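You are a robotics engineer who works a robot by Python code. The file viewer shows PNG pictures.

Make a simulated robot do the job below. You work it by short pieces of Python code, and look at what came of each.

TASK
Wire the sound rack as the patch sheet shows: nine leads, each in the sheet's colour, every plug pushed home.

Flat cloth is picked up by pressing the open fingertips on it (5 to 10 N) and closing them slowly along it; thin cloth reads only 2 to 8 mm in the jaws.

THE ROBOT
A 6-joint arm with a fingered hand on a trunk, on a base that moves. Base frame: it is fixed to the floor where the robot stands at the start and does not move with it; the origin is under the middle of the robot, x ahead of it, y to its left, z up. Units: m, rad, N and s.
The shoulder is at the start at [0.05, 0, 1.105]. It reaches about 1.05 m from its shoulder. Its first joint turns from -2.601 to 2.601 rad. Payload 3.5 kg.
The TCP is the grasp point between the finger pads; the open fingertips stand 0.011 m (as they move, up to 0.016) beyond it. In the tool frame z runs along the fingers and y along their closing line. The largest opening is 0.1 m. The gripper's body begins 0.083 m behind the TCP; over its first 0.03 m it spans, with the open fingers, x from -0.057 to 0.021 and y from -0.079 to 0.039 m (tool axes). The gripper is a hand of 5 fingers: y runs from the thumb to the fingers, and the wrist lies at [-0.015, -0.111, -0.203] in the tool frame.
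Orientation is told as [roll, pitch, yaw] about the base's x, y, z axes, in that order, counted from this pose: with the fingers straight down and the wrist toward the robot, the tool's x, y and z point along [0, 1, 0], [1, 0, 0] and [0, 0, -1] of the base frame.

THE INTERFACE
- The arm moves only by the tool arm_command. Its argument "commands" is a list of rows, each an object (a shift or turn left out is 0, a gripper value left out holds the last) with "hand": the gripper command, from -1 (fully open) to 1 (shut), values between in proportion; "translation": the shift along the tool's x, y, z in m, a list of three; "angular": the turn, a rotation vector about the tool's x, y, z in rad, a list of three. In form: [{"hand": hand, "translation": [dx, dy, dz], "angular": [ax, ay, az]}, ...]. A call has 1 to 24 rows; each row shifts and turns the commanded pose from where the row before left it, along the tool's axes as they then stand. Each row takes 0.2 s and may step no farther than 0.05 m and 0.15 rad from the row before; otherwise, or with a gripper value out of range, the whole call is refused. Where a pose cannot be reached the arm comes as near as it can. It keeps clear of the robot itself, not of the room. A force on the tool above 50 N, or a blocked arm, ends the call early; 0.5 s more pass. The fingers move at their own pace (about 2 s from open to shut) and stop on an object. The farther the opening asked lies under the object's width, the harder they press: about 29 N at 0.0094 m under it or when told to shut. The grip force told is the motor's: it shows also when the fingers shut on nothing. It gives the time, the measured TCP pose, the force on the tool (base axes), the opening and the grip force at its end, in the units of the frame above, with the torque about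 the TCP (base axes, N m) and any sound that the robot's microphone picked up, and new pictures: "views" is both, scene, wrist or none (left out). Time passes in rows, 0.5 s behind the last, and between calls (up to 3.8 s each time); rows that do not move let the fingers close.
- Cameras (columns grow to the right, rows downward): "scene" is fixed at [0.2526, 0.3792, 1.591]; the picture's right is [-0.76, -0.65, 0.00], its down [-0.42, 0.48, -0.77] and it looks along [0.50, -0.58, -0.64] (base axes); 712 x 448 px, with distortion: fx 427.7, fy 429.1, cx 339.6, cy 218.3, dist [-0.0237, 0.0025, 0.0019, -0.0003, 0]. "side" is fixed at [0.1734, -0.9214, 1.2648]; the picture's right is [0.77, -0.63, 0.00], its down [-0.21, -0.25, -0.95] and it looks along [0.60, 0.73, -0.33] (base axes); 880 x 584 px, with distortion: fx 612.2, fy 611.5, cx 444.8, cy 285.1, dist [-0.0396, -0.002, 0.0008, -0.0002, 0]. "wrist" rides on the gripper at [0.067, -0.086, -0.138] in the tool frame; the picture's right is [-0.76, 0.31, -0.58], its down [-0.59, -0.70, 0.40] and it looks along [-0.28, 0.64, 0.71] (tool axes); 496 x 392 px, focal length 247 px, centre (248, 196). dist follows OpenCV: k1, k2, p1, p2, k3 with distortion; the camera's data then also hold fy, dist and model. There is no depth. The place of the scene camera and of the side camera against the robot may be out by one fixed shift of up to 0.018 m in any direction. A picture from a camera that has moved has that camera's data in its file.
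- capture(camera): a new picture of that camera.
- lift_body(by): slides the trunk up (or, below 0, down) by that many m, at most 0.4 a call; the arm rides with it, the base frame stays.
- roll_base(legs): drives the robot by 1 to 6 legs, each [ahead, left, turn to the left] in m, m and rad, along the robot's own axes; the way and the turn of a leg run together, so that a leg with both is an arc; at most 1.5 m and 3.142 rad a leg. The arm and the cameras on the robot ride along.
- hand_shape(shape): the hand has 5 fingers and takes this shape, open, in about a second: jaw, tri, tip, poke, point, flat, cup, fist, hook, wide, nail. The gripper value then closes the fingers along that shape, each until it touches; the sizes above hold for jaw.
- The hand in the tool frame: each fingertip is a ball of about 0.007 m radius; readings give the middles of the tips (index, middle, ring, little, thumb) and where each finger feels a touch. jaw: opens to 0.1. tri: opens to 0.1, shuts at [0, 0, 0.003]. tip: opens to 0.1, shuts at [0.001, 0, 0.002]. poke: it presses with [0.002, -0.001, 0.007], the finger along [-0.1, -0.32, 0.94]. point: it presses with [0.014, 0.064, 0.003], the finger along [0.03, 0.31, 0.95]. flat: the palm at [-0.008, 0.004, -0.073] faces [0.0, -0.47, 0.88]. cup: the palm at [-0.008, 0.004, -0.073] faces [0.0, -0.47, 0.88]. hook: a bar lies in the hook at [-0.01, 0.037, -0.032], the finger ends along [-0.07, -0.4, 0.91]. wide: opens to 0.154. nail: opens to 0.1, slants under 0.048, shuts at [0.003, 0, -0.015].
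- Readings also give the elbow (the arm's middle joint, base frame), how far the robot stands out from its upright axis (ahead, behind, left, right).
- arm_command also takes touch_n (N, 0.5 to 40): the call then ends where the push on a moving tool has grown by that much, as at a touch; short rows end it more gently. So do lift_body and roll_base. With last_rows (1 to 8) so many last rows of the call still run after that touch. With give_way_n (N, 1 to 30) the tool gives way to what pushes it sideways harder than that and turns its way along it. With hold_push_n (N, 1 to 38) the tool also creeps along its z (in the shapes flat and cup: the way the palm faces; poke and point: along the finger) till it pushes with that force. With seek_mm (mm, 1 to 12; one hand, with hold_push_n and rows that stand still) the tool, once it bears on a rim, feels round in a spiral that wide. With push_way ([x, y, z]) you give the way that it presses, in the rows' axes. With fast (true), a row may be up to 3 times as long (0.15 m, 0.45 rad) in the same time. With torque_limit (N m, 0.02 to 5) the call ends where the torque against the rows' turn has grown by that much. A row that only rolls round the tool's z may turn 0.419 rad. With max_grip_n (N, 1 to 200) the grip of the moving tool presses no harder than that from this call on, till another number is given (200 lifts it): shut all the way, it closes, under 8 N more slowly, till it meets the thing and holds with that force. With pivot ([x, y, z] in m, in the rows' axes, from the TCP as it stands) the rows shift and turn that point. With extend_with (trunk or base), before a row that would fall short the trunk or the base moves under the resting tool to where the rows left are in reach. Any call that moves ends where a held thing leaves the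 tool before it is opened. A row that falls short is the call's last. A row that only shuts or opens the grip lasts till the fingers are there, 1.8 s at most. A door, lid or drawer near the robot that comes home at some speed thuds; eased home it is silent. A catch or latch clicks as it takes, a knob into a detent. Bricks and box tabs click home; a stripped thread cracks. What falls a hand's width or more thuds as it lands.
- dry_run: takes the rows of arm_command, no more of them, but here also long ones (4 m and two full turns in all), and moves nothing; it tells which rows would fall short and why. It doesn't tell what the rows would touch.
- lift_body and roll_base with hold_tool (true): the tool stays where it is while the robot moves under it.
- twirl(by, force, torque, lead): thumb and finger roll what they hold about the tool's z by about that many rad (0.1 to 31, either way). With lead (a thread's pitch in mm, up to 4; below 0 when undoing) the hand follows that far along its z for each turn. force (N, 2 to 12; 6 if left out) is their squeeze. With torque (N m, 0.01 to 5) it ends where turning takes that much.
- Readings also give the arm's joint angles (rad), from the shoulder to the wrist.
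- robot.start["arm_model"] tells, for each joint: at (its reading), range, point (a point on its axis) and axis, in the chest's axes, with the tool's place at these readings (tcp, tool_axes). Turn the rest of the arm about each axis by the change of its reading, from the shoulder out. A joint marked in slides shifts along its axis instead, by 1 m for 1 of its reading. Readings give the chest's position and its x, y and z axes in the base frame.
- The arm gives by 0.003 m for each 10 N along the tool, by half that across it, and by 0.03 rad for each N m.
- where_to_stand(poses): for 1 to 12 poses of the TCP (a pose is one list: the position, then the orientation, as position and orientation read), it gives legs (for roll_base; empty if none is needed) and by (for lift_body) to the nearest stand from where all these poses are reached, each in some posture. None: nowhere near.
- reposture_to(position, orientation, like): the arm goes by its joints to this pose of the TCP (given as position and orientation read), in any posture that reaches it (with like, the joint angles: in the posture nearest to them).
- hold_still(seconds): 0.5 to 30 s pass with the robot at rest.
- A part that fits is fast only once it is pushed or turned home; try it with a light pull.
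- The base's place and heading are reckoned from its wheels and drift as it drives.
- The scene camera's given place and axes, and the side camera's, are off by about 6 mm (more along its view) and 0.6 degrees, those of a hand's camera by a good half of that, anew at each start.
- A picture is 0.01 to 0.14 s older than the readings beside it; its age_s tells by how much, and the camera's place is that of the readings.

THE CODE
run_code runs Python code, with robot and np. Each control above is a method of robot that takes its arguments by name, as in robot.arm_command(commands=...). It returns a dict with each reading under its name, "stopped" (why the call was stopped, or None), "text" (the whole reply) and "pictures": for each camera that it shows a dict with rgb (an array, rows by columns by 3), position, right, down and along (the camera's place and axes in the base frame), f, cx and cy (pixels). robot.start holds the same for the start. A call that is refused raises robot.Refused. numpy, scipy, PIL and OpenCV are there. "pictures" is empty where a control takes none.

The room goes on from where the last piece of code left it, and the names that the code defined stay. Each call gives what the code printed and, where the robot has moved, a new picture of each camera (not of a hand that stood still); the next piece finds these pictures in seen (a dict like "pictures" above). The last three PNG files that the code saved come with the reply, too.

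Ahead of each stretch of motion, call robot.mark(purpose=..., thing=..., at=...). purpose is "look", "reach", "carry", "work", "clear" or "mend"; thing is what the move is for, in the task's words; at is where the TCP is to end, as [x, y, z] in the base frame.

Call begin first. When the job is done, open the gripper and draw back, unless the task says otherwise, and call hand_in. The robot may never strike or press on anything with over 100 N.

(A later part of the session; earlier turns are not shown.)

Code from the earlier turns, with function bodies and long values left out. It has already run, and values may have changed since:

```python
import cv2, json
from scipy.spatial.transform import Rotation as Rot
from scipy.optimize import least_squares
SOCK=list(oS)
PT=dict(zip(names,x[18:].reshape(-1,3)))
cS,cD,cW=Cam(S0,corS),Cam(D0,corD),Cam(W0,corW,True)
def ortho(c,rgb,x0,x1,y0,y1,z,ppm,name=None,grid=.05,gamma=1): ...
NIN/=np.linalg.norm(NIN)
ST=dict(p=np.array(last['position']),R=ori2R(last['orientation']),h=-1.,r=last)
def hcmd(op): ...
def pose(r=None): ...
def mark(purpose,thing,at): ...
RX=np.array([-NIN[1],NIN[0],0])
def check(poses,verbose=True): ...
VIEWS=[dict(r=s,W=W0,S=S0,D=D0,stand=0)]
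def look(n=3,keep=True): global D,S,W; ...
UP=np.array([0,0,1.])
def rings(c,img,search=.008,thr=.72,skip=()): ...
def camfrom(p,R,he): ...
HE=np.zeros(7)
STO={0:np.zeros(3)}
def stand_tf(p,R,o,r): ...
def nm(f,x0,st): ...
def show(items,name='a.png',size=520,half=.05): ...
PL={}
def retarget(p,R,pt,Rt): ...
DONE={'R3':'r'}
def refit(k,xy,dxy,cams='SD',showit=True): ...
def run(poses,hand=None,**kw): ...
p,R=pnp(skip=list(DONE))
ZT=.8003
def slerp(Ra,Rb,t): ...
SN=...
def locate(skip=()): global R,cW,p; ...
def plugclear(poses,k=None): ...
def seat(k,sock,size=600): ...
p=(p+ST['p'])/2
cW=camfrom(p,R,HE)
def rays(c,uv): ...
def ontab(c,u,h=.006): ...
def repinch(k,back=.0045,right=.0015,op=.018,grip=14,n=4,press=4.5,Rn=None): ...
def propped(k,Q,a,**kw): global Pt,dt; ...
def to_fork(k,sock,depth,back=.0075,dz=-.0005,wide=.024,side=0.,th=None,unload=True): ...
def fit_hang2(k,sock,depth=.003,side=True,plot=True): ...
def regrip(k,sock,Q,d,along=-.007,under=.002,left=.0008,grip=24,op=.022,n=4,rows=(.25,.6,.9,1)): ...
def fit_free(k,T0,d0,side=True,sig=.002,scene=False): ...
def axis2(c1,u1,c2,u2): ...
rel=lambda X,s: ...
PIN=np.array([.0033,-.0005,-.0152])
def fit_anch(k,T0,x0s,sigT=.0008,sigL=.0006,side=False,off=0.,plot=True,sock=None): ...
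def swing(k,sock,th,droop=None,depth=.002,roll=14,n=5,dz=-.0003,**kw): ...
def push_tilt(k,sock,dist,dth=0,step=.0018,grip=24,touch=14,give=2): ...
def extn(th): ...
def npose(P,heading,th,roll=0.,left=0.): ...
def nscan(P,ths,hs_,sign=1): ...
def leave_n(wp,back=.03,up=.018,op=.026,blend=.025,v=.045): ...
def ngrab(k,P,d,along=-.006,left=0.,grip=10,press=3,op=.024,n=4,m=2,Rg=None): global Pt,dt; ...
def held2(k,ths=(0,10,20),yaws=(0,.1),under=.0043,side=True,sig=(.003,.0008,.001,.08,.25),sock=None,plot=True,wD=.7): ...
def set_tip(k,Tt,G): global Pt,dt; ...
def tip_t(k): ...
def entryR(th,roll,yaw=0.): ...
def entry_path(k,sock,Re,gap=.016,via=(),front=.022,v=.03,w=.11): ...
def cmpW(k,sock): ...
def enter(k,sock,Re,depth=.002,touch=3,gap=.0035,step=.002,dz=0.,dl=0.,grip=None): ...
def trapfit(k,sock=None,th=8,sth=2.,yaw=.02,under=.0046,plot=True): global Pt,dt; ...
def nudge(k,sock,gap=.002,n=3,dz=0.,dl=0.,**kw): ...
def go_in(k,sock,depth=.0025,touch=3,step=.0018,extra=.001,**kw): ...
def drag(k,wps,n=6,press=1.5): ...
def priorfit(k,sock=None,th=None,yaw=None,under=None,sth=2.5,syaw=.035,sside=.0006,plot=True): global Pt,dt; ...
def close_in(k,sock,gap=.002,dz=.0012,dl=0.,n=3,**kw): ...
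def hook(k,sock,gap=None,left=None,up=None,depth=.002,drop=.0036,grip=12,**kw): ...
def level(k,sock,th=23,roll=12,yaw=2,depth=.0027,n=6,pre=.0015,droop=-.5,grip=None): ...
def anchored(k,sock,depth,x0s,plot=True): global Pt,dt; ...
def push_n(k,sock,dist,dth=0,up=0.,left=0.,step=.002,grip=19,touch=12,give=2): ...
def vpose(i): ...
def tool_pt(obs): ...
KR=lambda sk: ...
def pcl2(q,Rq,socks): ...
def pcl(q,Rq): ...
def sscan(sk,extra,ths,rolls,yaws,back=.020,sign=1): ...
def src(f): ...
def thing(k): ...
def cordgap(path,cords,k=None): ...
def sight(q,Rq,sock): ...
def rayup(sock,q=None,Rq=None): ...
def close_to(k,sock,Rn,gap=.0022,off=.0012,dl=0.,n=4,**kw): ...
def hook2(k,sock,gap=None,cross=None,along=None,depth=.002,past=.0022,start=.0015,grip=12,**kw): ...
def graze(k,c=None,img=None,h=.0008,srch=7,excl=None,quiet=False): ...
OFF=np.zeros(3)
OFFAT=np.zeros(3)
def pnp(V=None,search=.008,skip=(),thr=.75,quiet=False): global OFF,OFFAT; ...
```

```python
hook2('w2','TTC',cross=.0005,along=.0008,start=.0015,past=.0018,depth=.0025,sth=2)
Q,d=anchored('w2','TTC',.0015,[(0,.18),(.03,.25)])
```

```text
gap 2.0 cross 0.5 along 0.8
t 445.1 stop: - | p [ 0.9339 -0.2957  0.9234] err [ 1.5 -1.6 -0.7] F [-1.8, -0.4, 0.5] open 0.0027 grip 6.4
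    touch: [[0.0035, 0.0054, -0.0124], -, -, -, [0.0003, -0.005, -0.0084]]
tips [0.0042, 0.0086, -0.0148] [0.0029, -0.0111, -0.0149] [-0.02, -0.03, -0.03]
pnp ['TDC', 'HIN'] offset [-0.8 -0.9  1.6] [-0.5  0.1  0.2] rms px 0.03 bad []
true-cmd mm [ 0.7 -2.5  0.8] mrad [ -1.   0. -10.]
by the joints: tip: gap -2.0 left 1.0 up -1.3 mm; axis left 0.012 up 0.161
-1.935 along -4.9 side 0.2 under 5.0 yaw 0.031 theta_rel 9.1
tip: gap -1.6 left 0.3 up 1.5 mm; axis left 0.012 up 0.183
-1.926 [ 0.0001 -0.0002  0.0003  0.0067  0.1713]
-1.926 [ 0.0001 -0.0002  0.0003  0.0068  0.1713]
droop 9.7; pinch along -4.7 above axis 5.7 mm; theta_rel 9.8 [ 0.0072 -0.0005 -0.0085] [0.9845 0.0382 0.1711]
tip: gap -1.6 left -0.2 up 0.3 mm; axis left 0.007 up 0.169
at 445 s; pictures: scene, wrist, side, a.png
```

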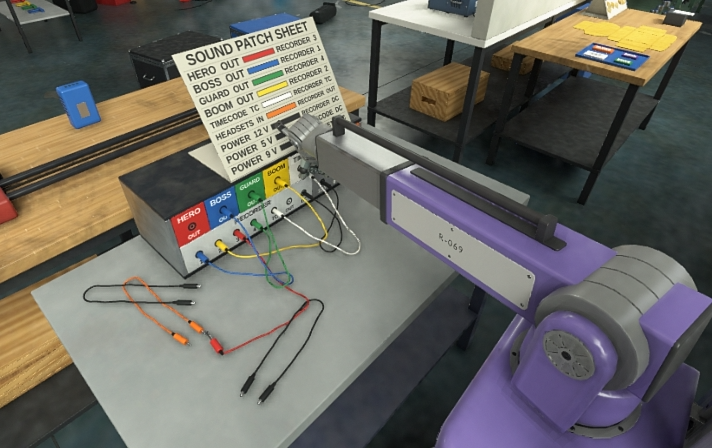

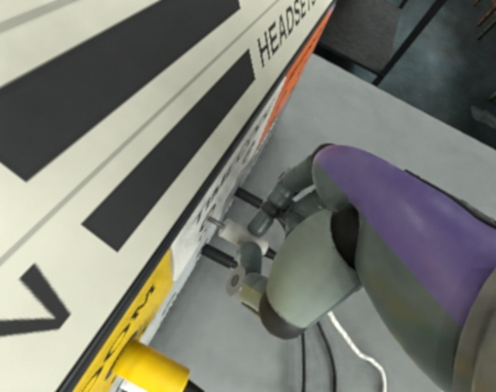

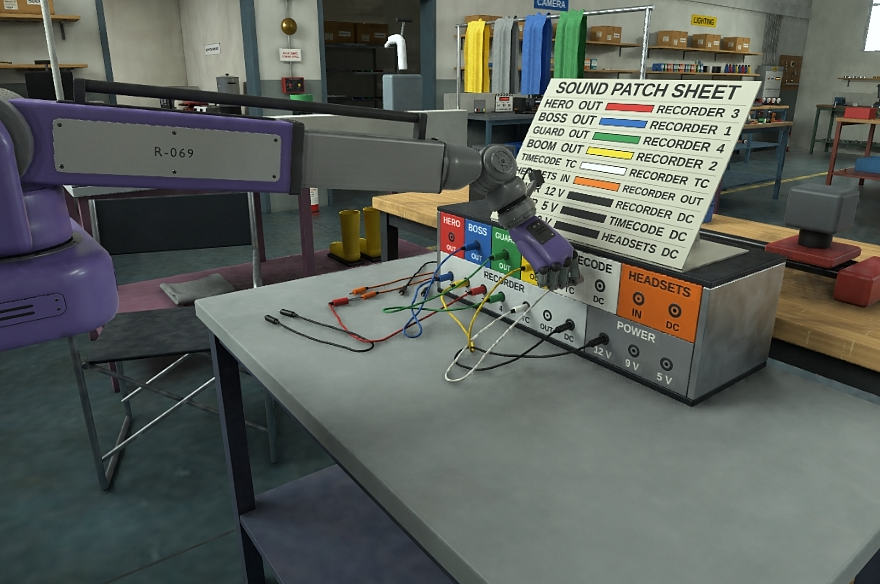

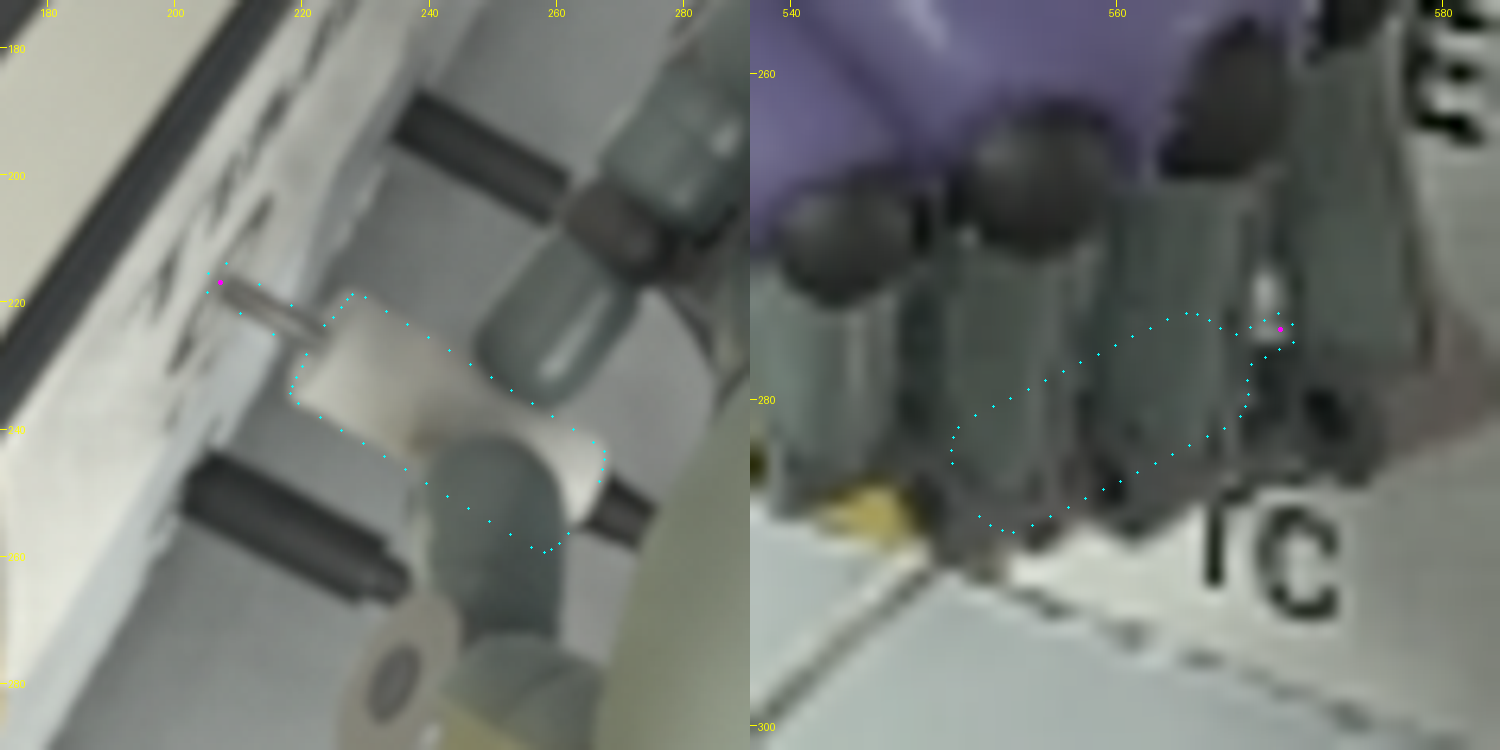

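```python
Q,d=level('w2','TTC',th=20,roll=8,yaw=4,depth=.004,pre=.001,droop=0,grip=13)
```

```text
6 rows; margin 0.191 (joint 4, row 5) max step [0.   0.   0.   0.   0.   0.   0.01] end [ 0.25  1.46  0.    0.19  2.67  1.06 -1.56] | table 0.136 (0, 7) rack 0.023 (5, 0)
gap to seated plugs 0.031, pin to rack 9.000
t 446.7 stop: - | p [ 0.9355 -0.2958  0.9292] err [ 1.2 -2.  -0.5] F [-2.5, -0.6, -1.6] open 0.0025 grip 12.6
    touch: [[0.0006, 0.006, -0.0101], -, -, -, [0.0, -0.0046, -0.0094]]
tips [0.0042, 0.0086, -0.0148] [0.0029, -0.0111, -0.0149] [0.0, -0.02, -0.04]
no rings; offset [-0.8 -0.9  1.6]
true-cmd mm [ 0.4 -2.9  1.1] mrad [ 3.  1. -9.]
lens [ 18.6  64.6 154. ]
-1.803 [ 0.0003 -0.0006  0.0004  0.006  -0.0206]
-1.803 [ 0.0003 -0.0006  0.0004  0.0071 -0.0233]
-1.539 [ 0.0007 -0.0005  0.0003 -0.0371  0.22  ]
droop -1.2; pinch along -6.4 above axis 4.7 mm; theta_rel 20.6 [ 0.0078 -0.0001 -0.0082] [0.9337 0.0668 0.3517]
tip: gap -4.3 left -0.6 up 0.4 mm; axis left 0.006 up -0.021
at 447 s; pictures: scene, wrist, side, a.png
```

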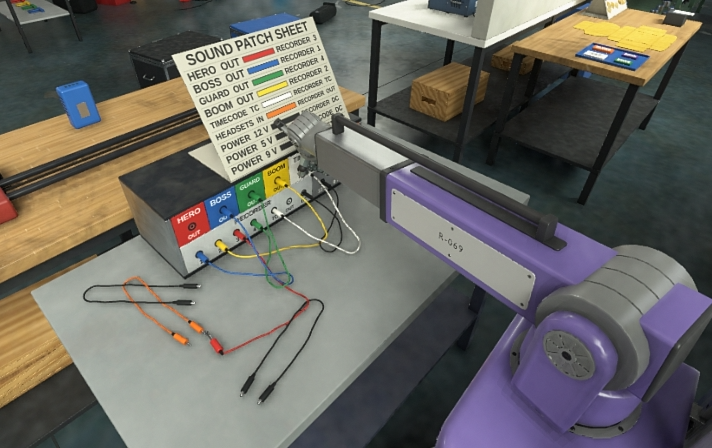

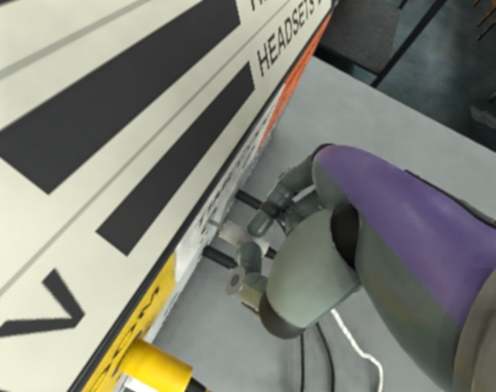

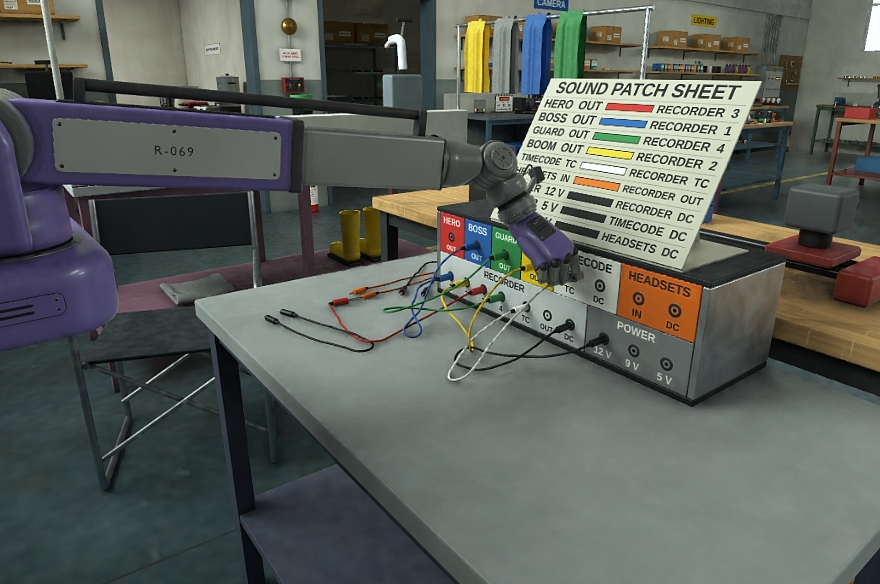

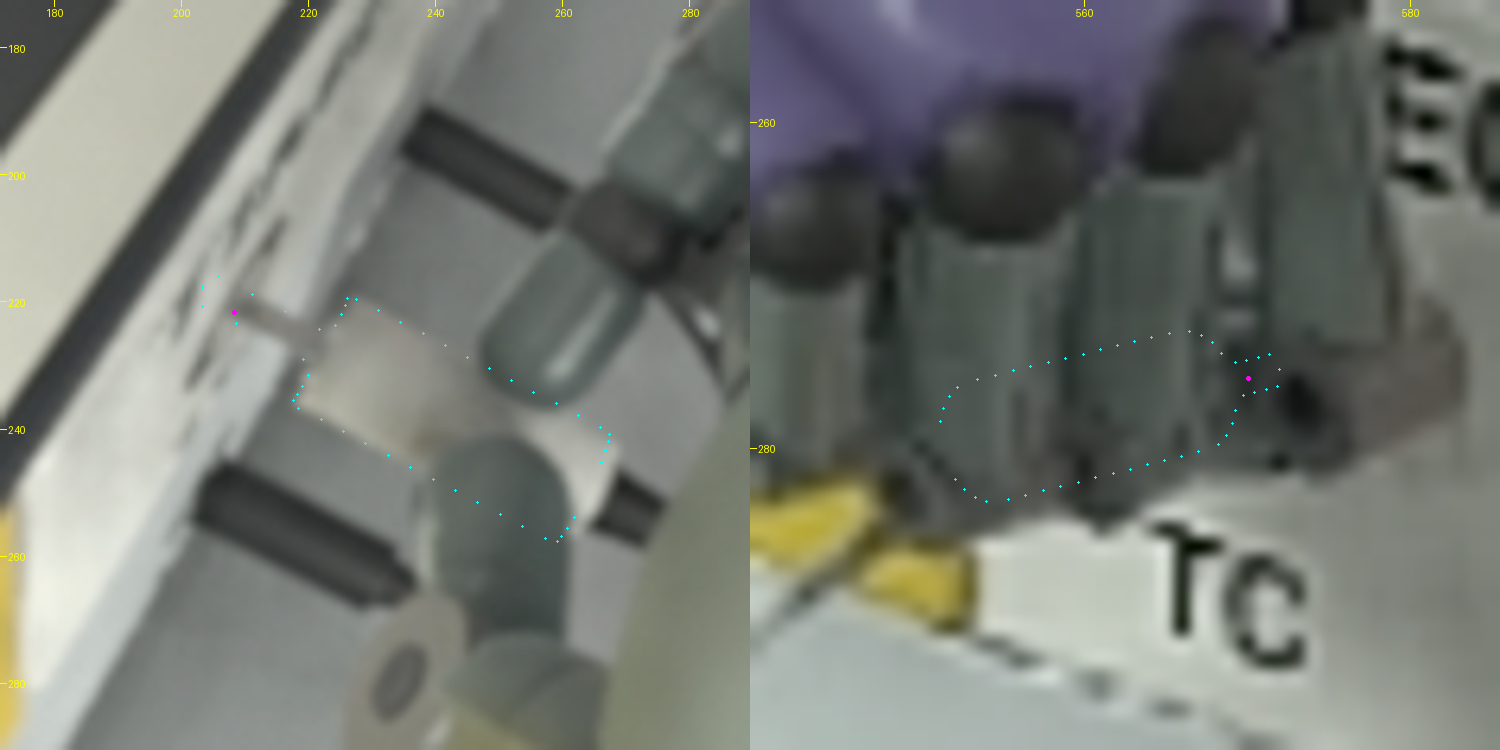

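```python
r=push_n('w2','TTC',.010,dth=2.5,up=0.,touch=11,grip=19)
```

```text
1 rows; margin 0.195 (joint 4, row 0) max step [0.   0.01 0.   0.   0.   0.05 0.02] end [ 0.25  1.46  0.    0.19  2.67  1.02 -1.54] | table 0.140 (0, 7) rack 0.013 (0, 0)
t 448.2 stop: - | p [ 0.9423 -0.2946  0.9303] err [-2.5 -0.4  0.6] F [-12.6, 1.1, 1.3] open 0.0027 grip 18.8
    touch: [[0.0013, 0.0057, -0.0097], -, -, -, [-0.0004, -0.0053, -0.0091]]
tips [0.0042, 0.0086, -0.0148] [0.0009, -0.0097, -0.0157] [0.01, -0.13, 0.0]
no rings; offset [-0.8 -0.9  1.6]
true-cmd mm [-3.2 -1.3  2.2] mrad [ 7.  3. -7.]
fingertip back/left/up from the socket [24.  -9.1  5.7]
fingertip back/left/up from the socket [28.8  8.8  7.9]
lens [ 18.7  65.4 155.7] theta 21.7
at 449 s; pictures: scene, wrist, side, a.png
```

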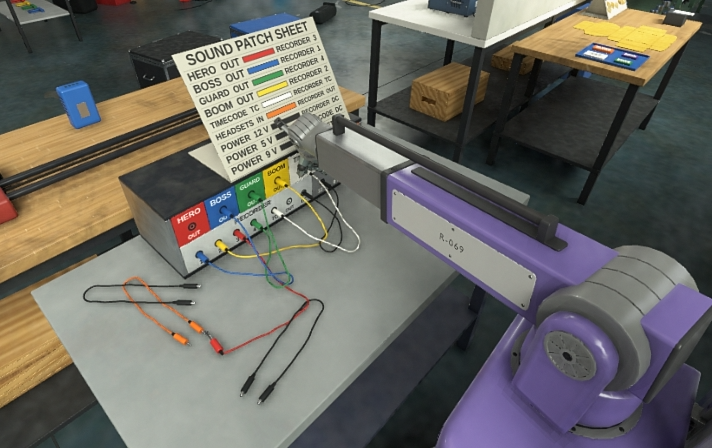

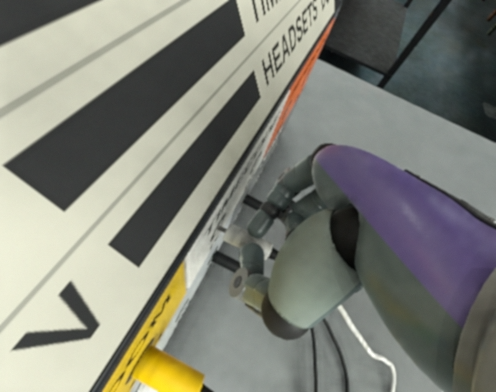

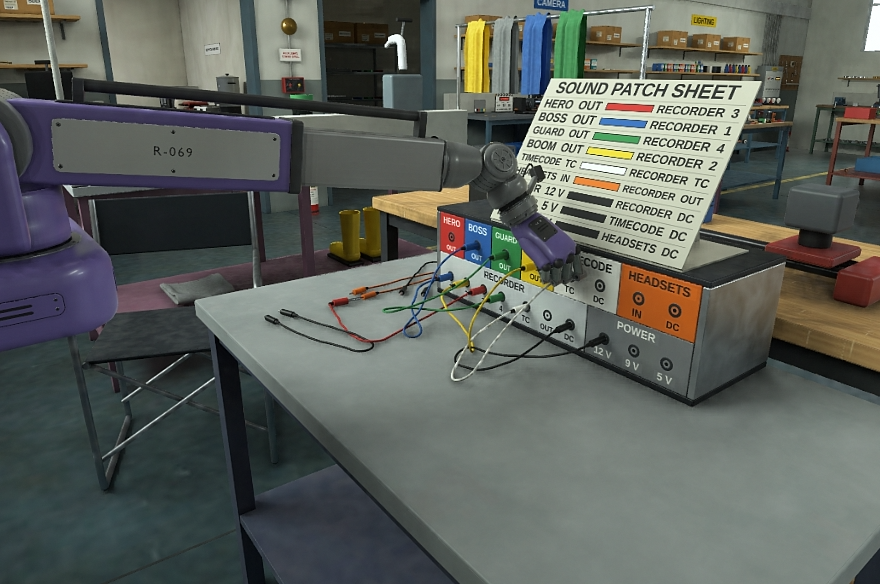

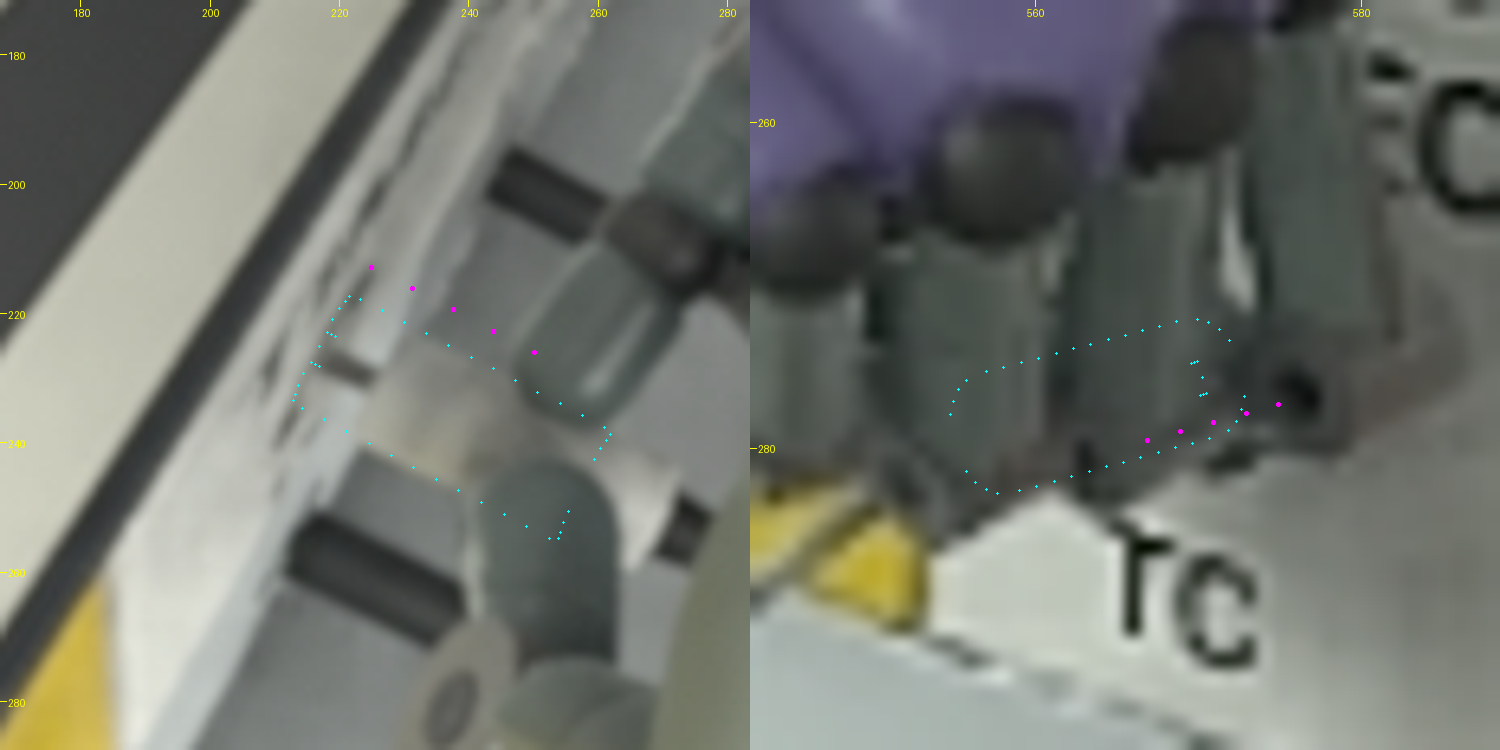

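```python
r=push_n('w2','TTC',.011,dth=.5,up=-.0005,grip=24,touch=9)
```

```text
1 rows; margin 0.197 (joint 4, row 0) max step [0.01 0.   0.   0.01 0.01 0.01 0.01] end [ 0.24  1.45  0.    0.2   2.67  1.01 -1.53] | table 0.139 (0, 7) rack 0.002 (0, 0)
t 450.2 stop: stopped in row 6: the force on the tool changed by as much as was asked; th | p [ 0.9468 -0.2978  0.9306] err [-9.  -3.1  1.4] F [-6.3, 1.4, 2.7] open 0.0025 grip 23.9
    touch: [[0.0001, 0.0052, -0.0105], -, -, -, [-0.0028, -0.0063, -0.0099]]
tips [0.0051, 0.0069, -0.0162] [-0.0021, -0.0102, -0.0146] [-0.02, -0.02, -0.02]
no rings; offset [-0.8 -0.9  1.6]
true-cmd mm [-0.8 -0.9  1.6] mrad [0. 0. 0.]
fingertip back/left/up from the socket [ 19.3 -10.5   7.9]
fingertip back/left/up from the socket [26.7  6.5  6. ]
lens [ 15.4  63.6 155.5] theta 22.2
at 450 s; pictures: scene, wrist, side, a.png
```

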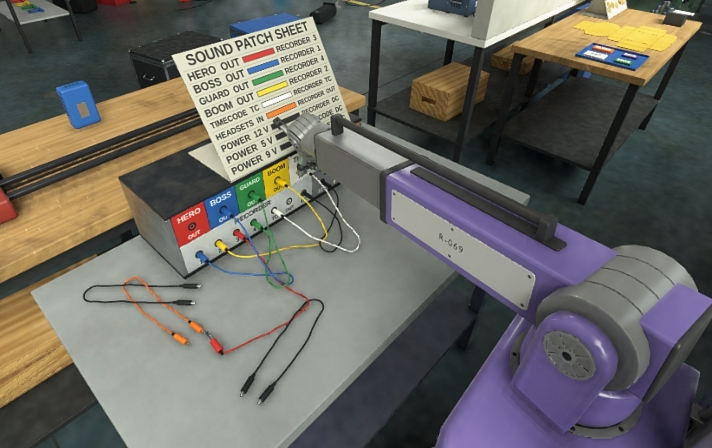

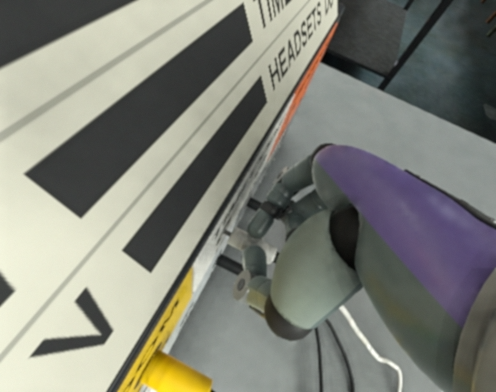

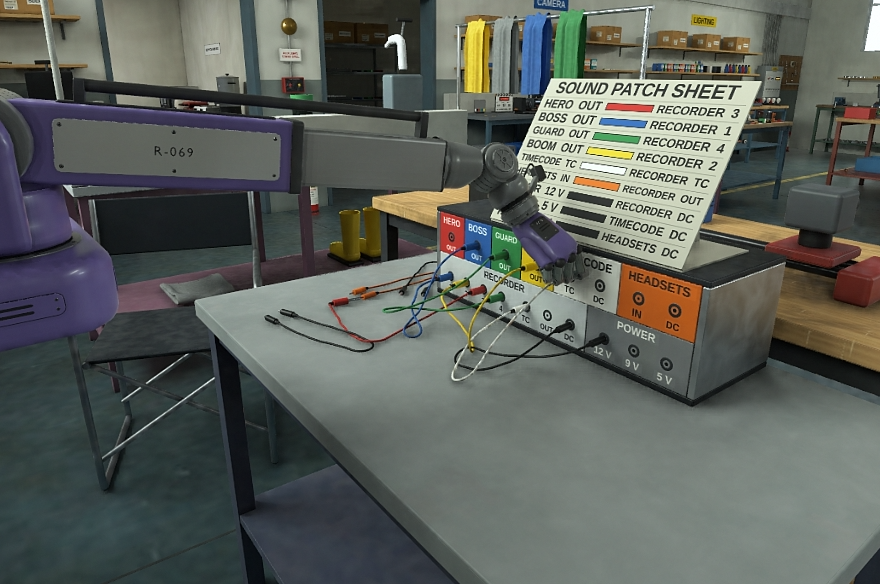

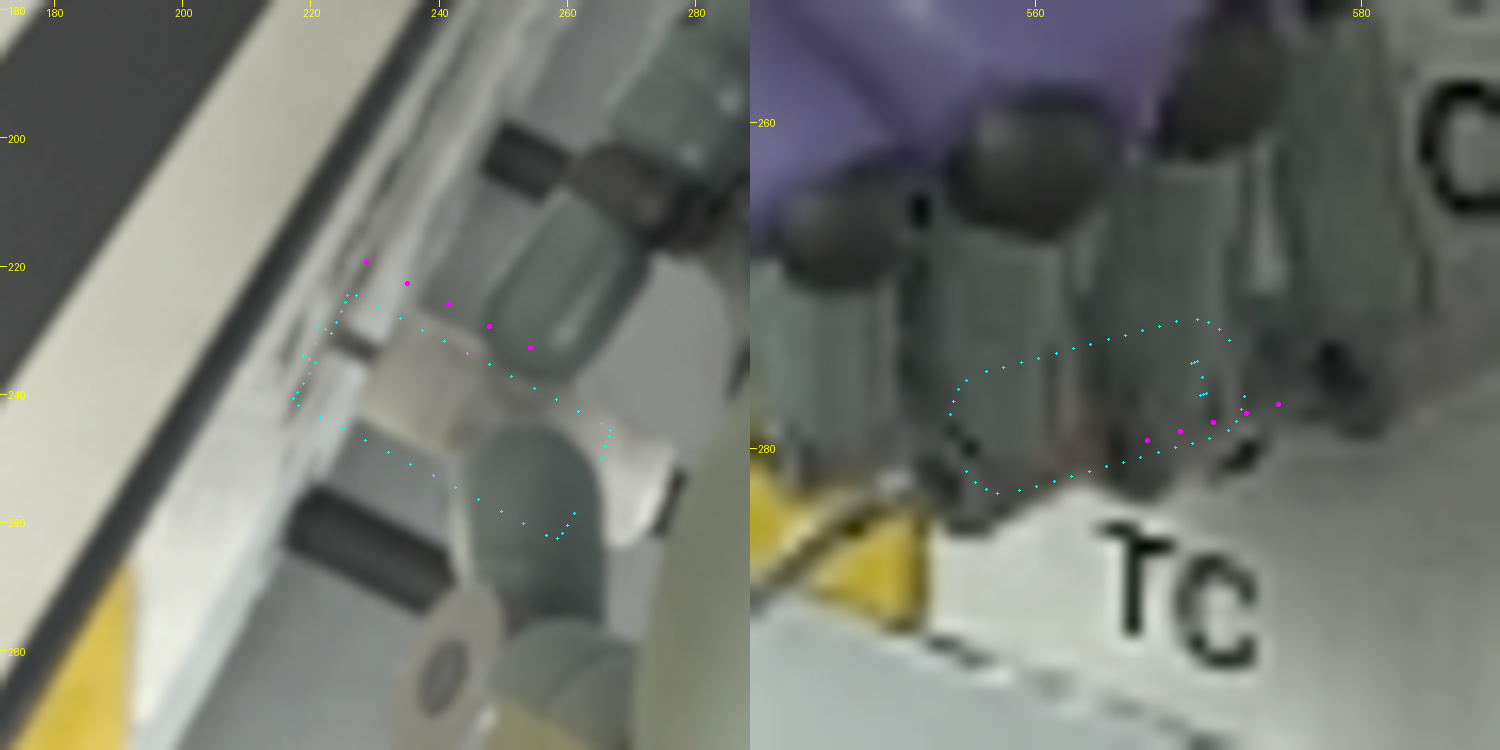

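```python
def moment(sock,depth=.004):
    r=ST['r'];F=np.array(r.get('mean force') or r['contact_force']);M=np.array(r['wrist_torque'])+np.cross(p-PT[sock]-NIN*depth,F);print('F',F,'moment at the socket: pitch %.3f yaw %.3f'%(M@RX,M[2]))
def regrip(k,sock,back,up=.0035,left=0.,th=24,roll=8,yaw=-1,grip=20,op=.02,n=4):
    Rn=entryR(th,roll,yaw);tgt=PT[sock]-NIN*back+UP*up+RX*left-Rn@PIN;p1,R1=retarget(p,R,tgt,Rn);p0,R0_=ST['p'],ST['R']
    path=[(p0,R0_),(p0,R0_),((p0+p1)/2,slerp(R0_,R1,.5)),(p1,R1)]+[(p1,R1)]*n;check(path);plugclear(path)
    mark('mend',thing(k)+' into '+SN[sock],tgt);r=run(path,[hcmd(op)]*4+[1.]*n,max_grip_n=grip);print('tips',r['fingertips'][0],r['fingertips'][4])
    robot.capture(camera='wrist');locate(skip=[sock]);seat(k,sock,size=750);moment(sock);print('lens',rel(p+R@np.array([.067,-.086,-.138]),sock));return r
moment('TTC')
r=regrip('w2','TTC',back=.028,up=.003,left=-.0005)
```

```text
F [-6.3  1.4  2.7] moment at the socket: pitch 0.090 yaw -0.053
8 rows; margin 0.197 (joint 4, row 0) max step [0.01 0.   0.   0.   0.02 0.02 0.07] end [ 0.23  1.45  0.    0.19  2.62  1.05 -1.4 ] | table 0.135 (3, 7) rack 0.011 (0, 0)
gap to seated plugs 0.031, pin to rack 9.000
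t 455.4 stop: - | p [ 0.9422 -0.2957  0.9253] err [ 1.6 -0.5 -1.1] F [0.3, 0.7, 0.1] open 0.0056 grip 20.5
    mean force: [0.21, -0.01, 0.25]
    touch: [[0.004, 0.0056, -0.0158], -, -, -, [0.003, -0.0061, -0.0151]]
tips [0.0038, 0.0106, -0.0161] [0.0027, -0.0115, -0.0157]
no rings; offset [-0.8 -0.9  1.6]
true-cmd mm [ 0.8 -1.4  0.5] mrad [0. 1. 3.]
fingertip back/left/up from the socket [ 26.4 -12.1   1.4]
fingertip back/left/up from the socket [26.9  9.9  3.7]
F [ 0.21 -0.01  0.25] moment at the socket: pitch 0.024 yaw -0.020
lens [ 17.   64.3 150.6]
at 455 s; pictures: scene, wrist, side, a.png
```

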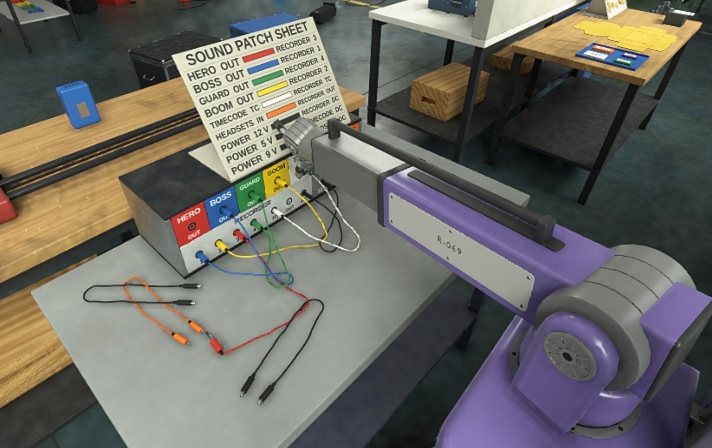

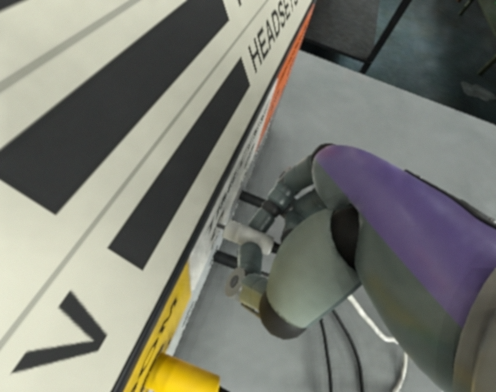

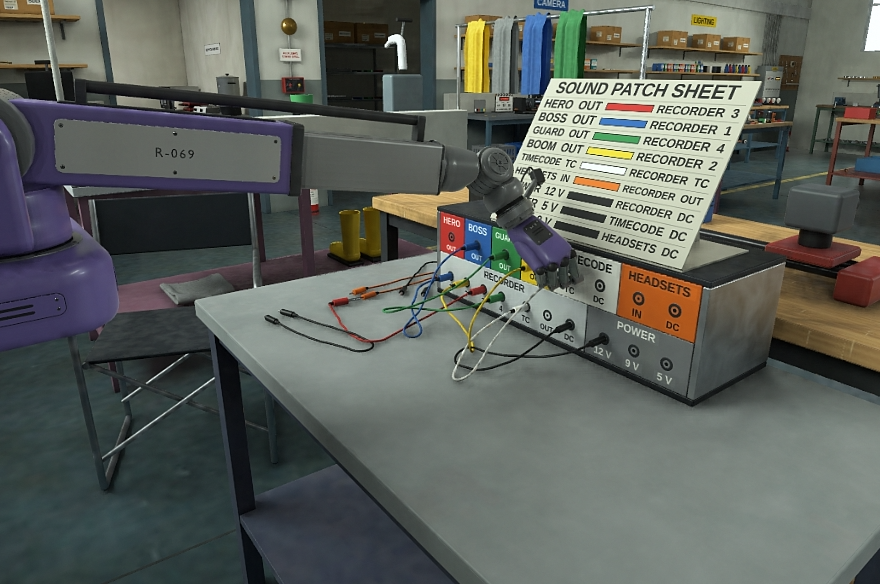

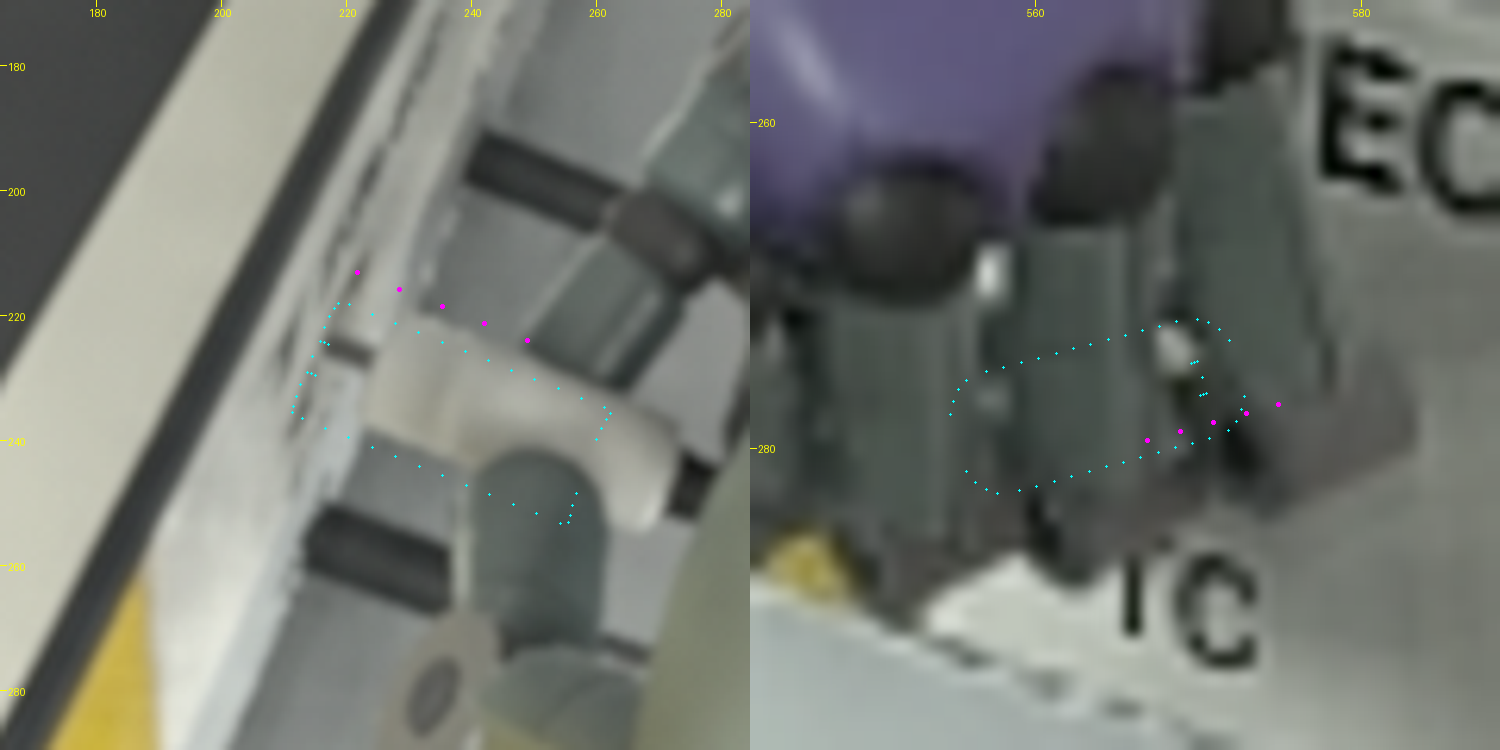

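```python
r=push_n('w2','TTC',.014,dth=.5,up=.0005,grip=22,touch=20,give=1.5);moment('TTC')
```

```text
1 rows; margin 0.244 (joint 4, row 0) max step [0.   0.   0.   0.01 0.   0.   0.01] end [ 0.23  1.45  0.    0.2   2.62  1.04 -1.39] | table 0.135 (0, 7) rack 0.005 (0, 1)
t 457.1 stop: - | p [ 0.9502 -0.2962  0.925 ] err [-4.5 -0.4 -1.9] F [-15.3, 1.1, -0.5] open 0.0056 grip 22.1
    touch: [[0.0036, 0.0063, -0.0161], -, -, -, [0.0011, -0.0064, -0.0159]]
    heard: snap
tips [0.0038, 0.0106, -0.0161] [0.0005, -0.0108, -0.0165] [-0.03, -0.24, -0.12]
no rings; offset [-0.8 -0.9  1.6]
true-cmd mm [-5.2 -1.3 -0.3] mrad [-1.  6. -2.]
fingertip back/left/up from the socket [ 18.5 -12.2   1.1]
fingertip back/left/up from the socket [21.3  9.2  3.1]
lens [  9.3  64.5 150.2] theta 24.3
F [-15.3   1.1  -0.5] moment at the socket: pitch -0.043 yaw -0.120
at 457 s; pictures: scene, wrist, side, a.png
```

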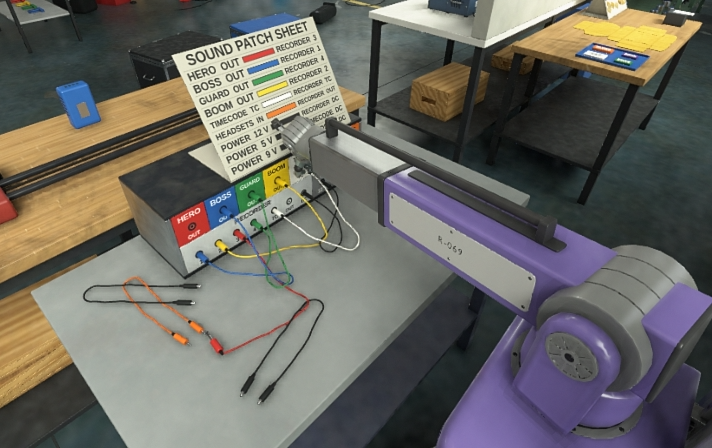

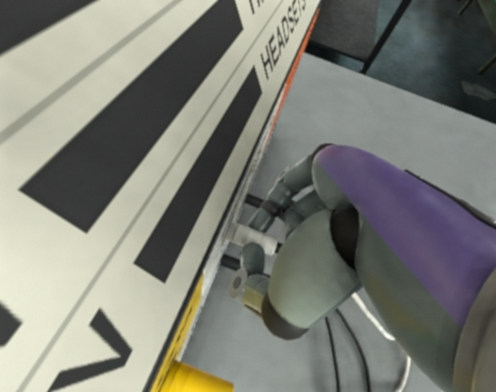

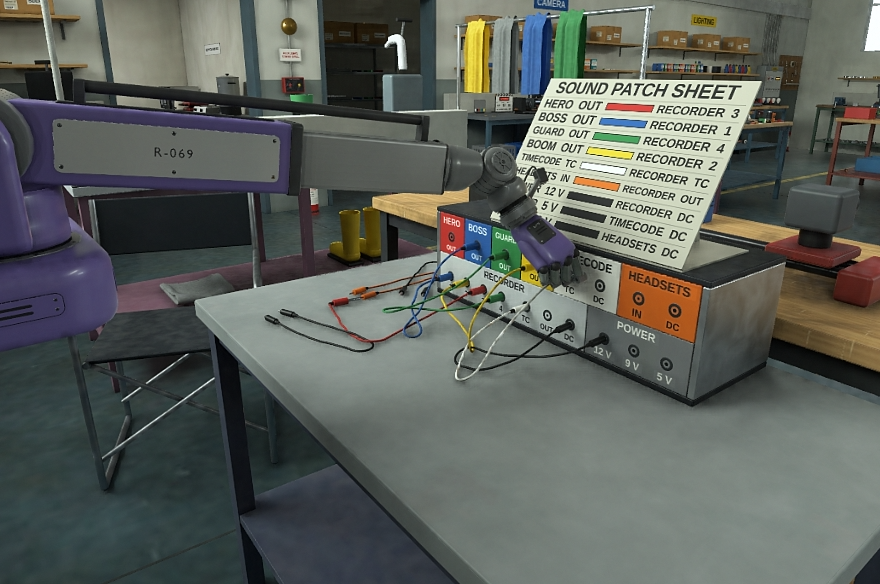

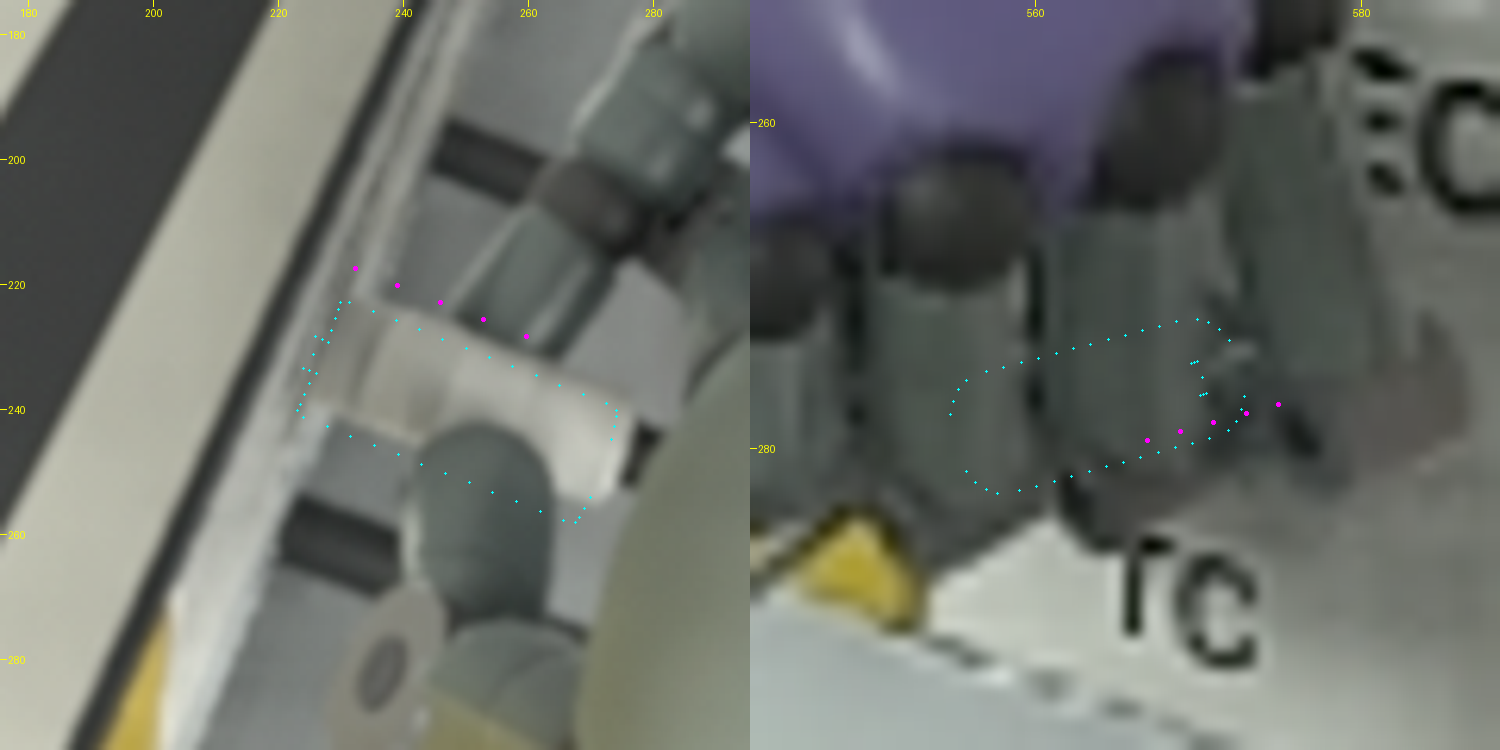

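```python
DONE['TTC']='w'
it=[]
for k in('A1','A2','B1','B2','o1','o2'): it+=refit(k,PL[k][0][:2],PL[k][1][:2],cams='S')
q=ontab(cS,(216.5,345.5));q2=ontab(cS,(222,353));it+=refit('r2',q[:2],(q-q2)[:2],cams='S')
for k in('A1','A2','B1','B2','o1','o2','r2'): print(k,PL[k][0].round(3),round(np.degrees(np.arctan2(PL[k][1][1],PL[k][1][0]))))
show(it,size=330,half=.045)
ortho(cS,S['rgb'],.48,1.22,-.45,.42,ZT+.004,1500,'b.png')
```

```text
A1 [0.9518 0.0957 0.8059] [-0.7618 -0.6478  0.    ]
A2 [0.9196 0.134  0.8059] [-0.7755 -0.6313  0.    ]
B1 [0.654  0.1663 0.8059] [-0.3134  0.9496  0.    ]
B2 [0.6129 0.1541 0.8059] [-0.1412  0.99    0.    ]
o1 [0.8415 0.1546 0.8067] [-0.9972 -0.0749  0.    ]
o2 [0.8413 0.1946 0.8067] [-0.993  -0.1181  0.    ]
r2 [0.7693 0.1544 0.8077] [ 0.9894 -0.1453  0.    ]
A1 [0.952 0.096 0.806] -140
A2 [0.92  0.134 0.806] -141
B1 [0.654 0.166 0.806] 108
B2 [0.613 0.154 0.806] 98
o1 [0.842 0.155 0.807] -176
o2 [0.841 0.195 0.807] -173
r2 [0.769 0.154 0.808] -8
at 457 s; pictures: a.png, b.png
```

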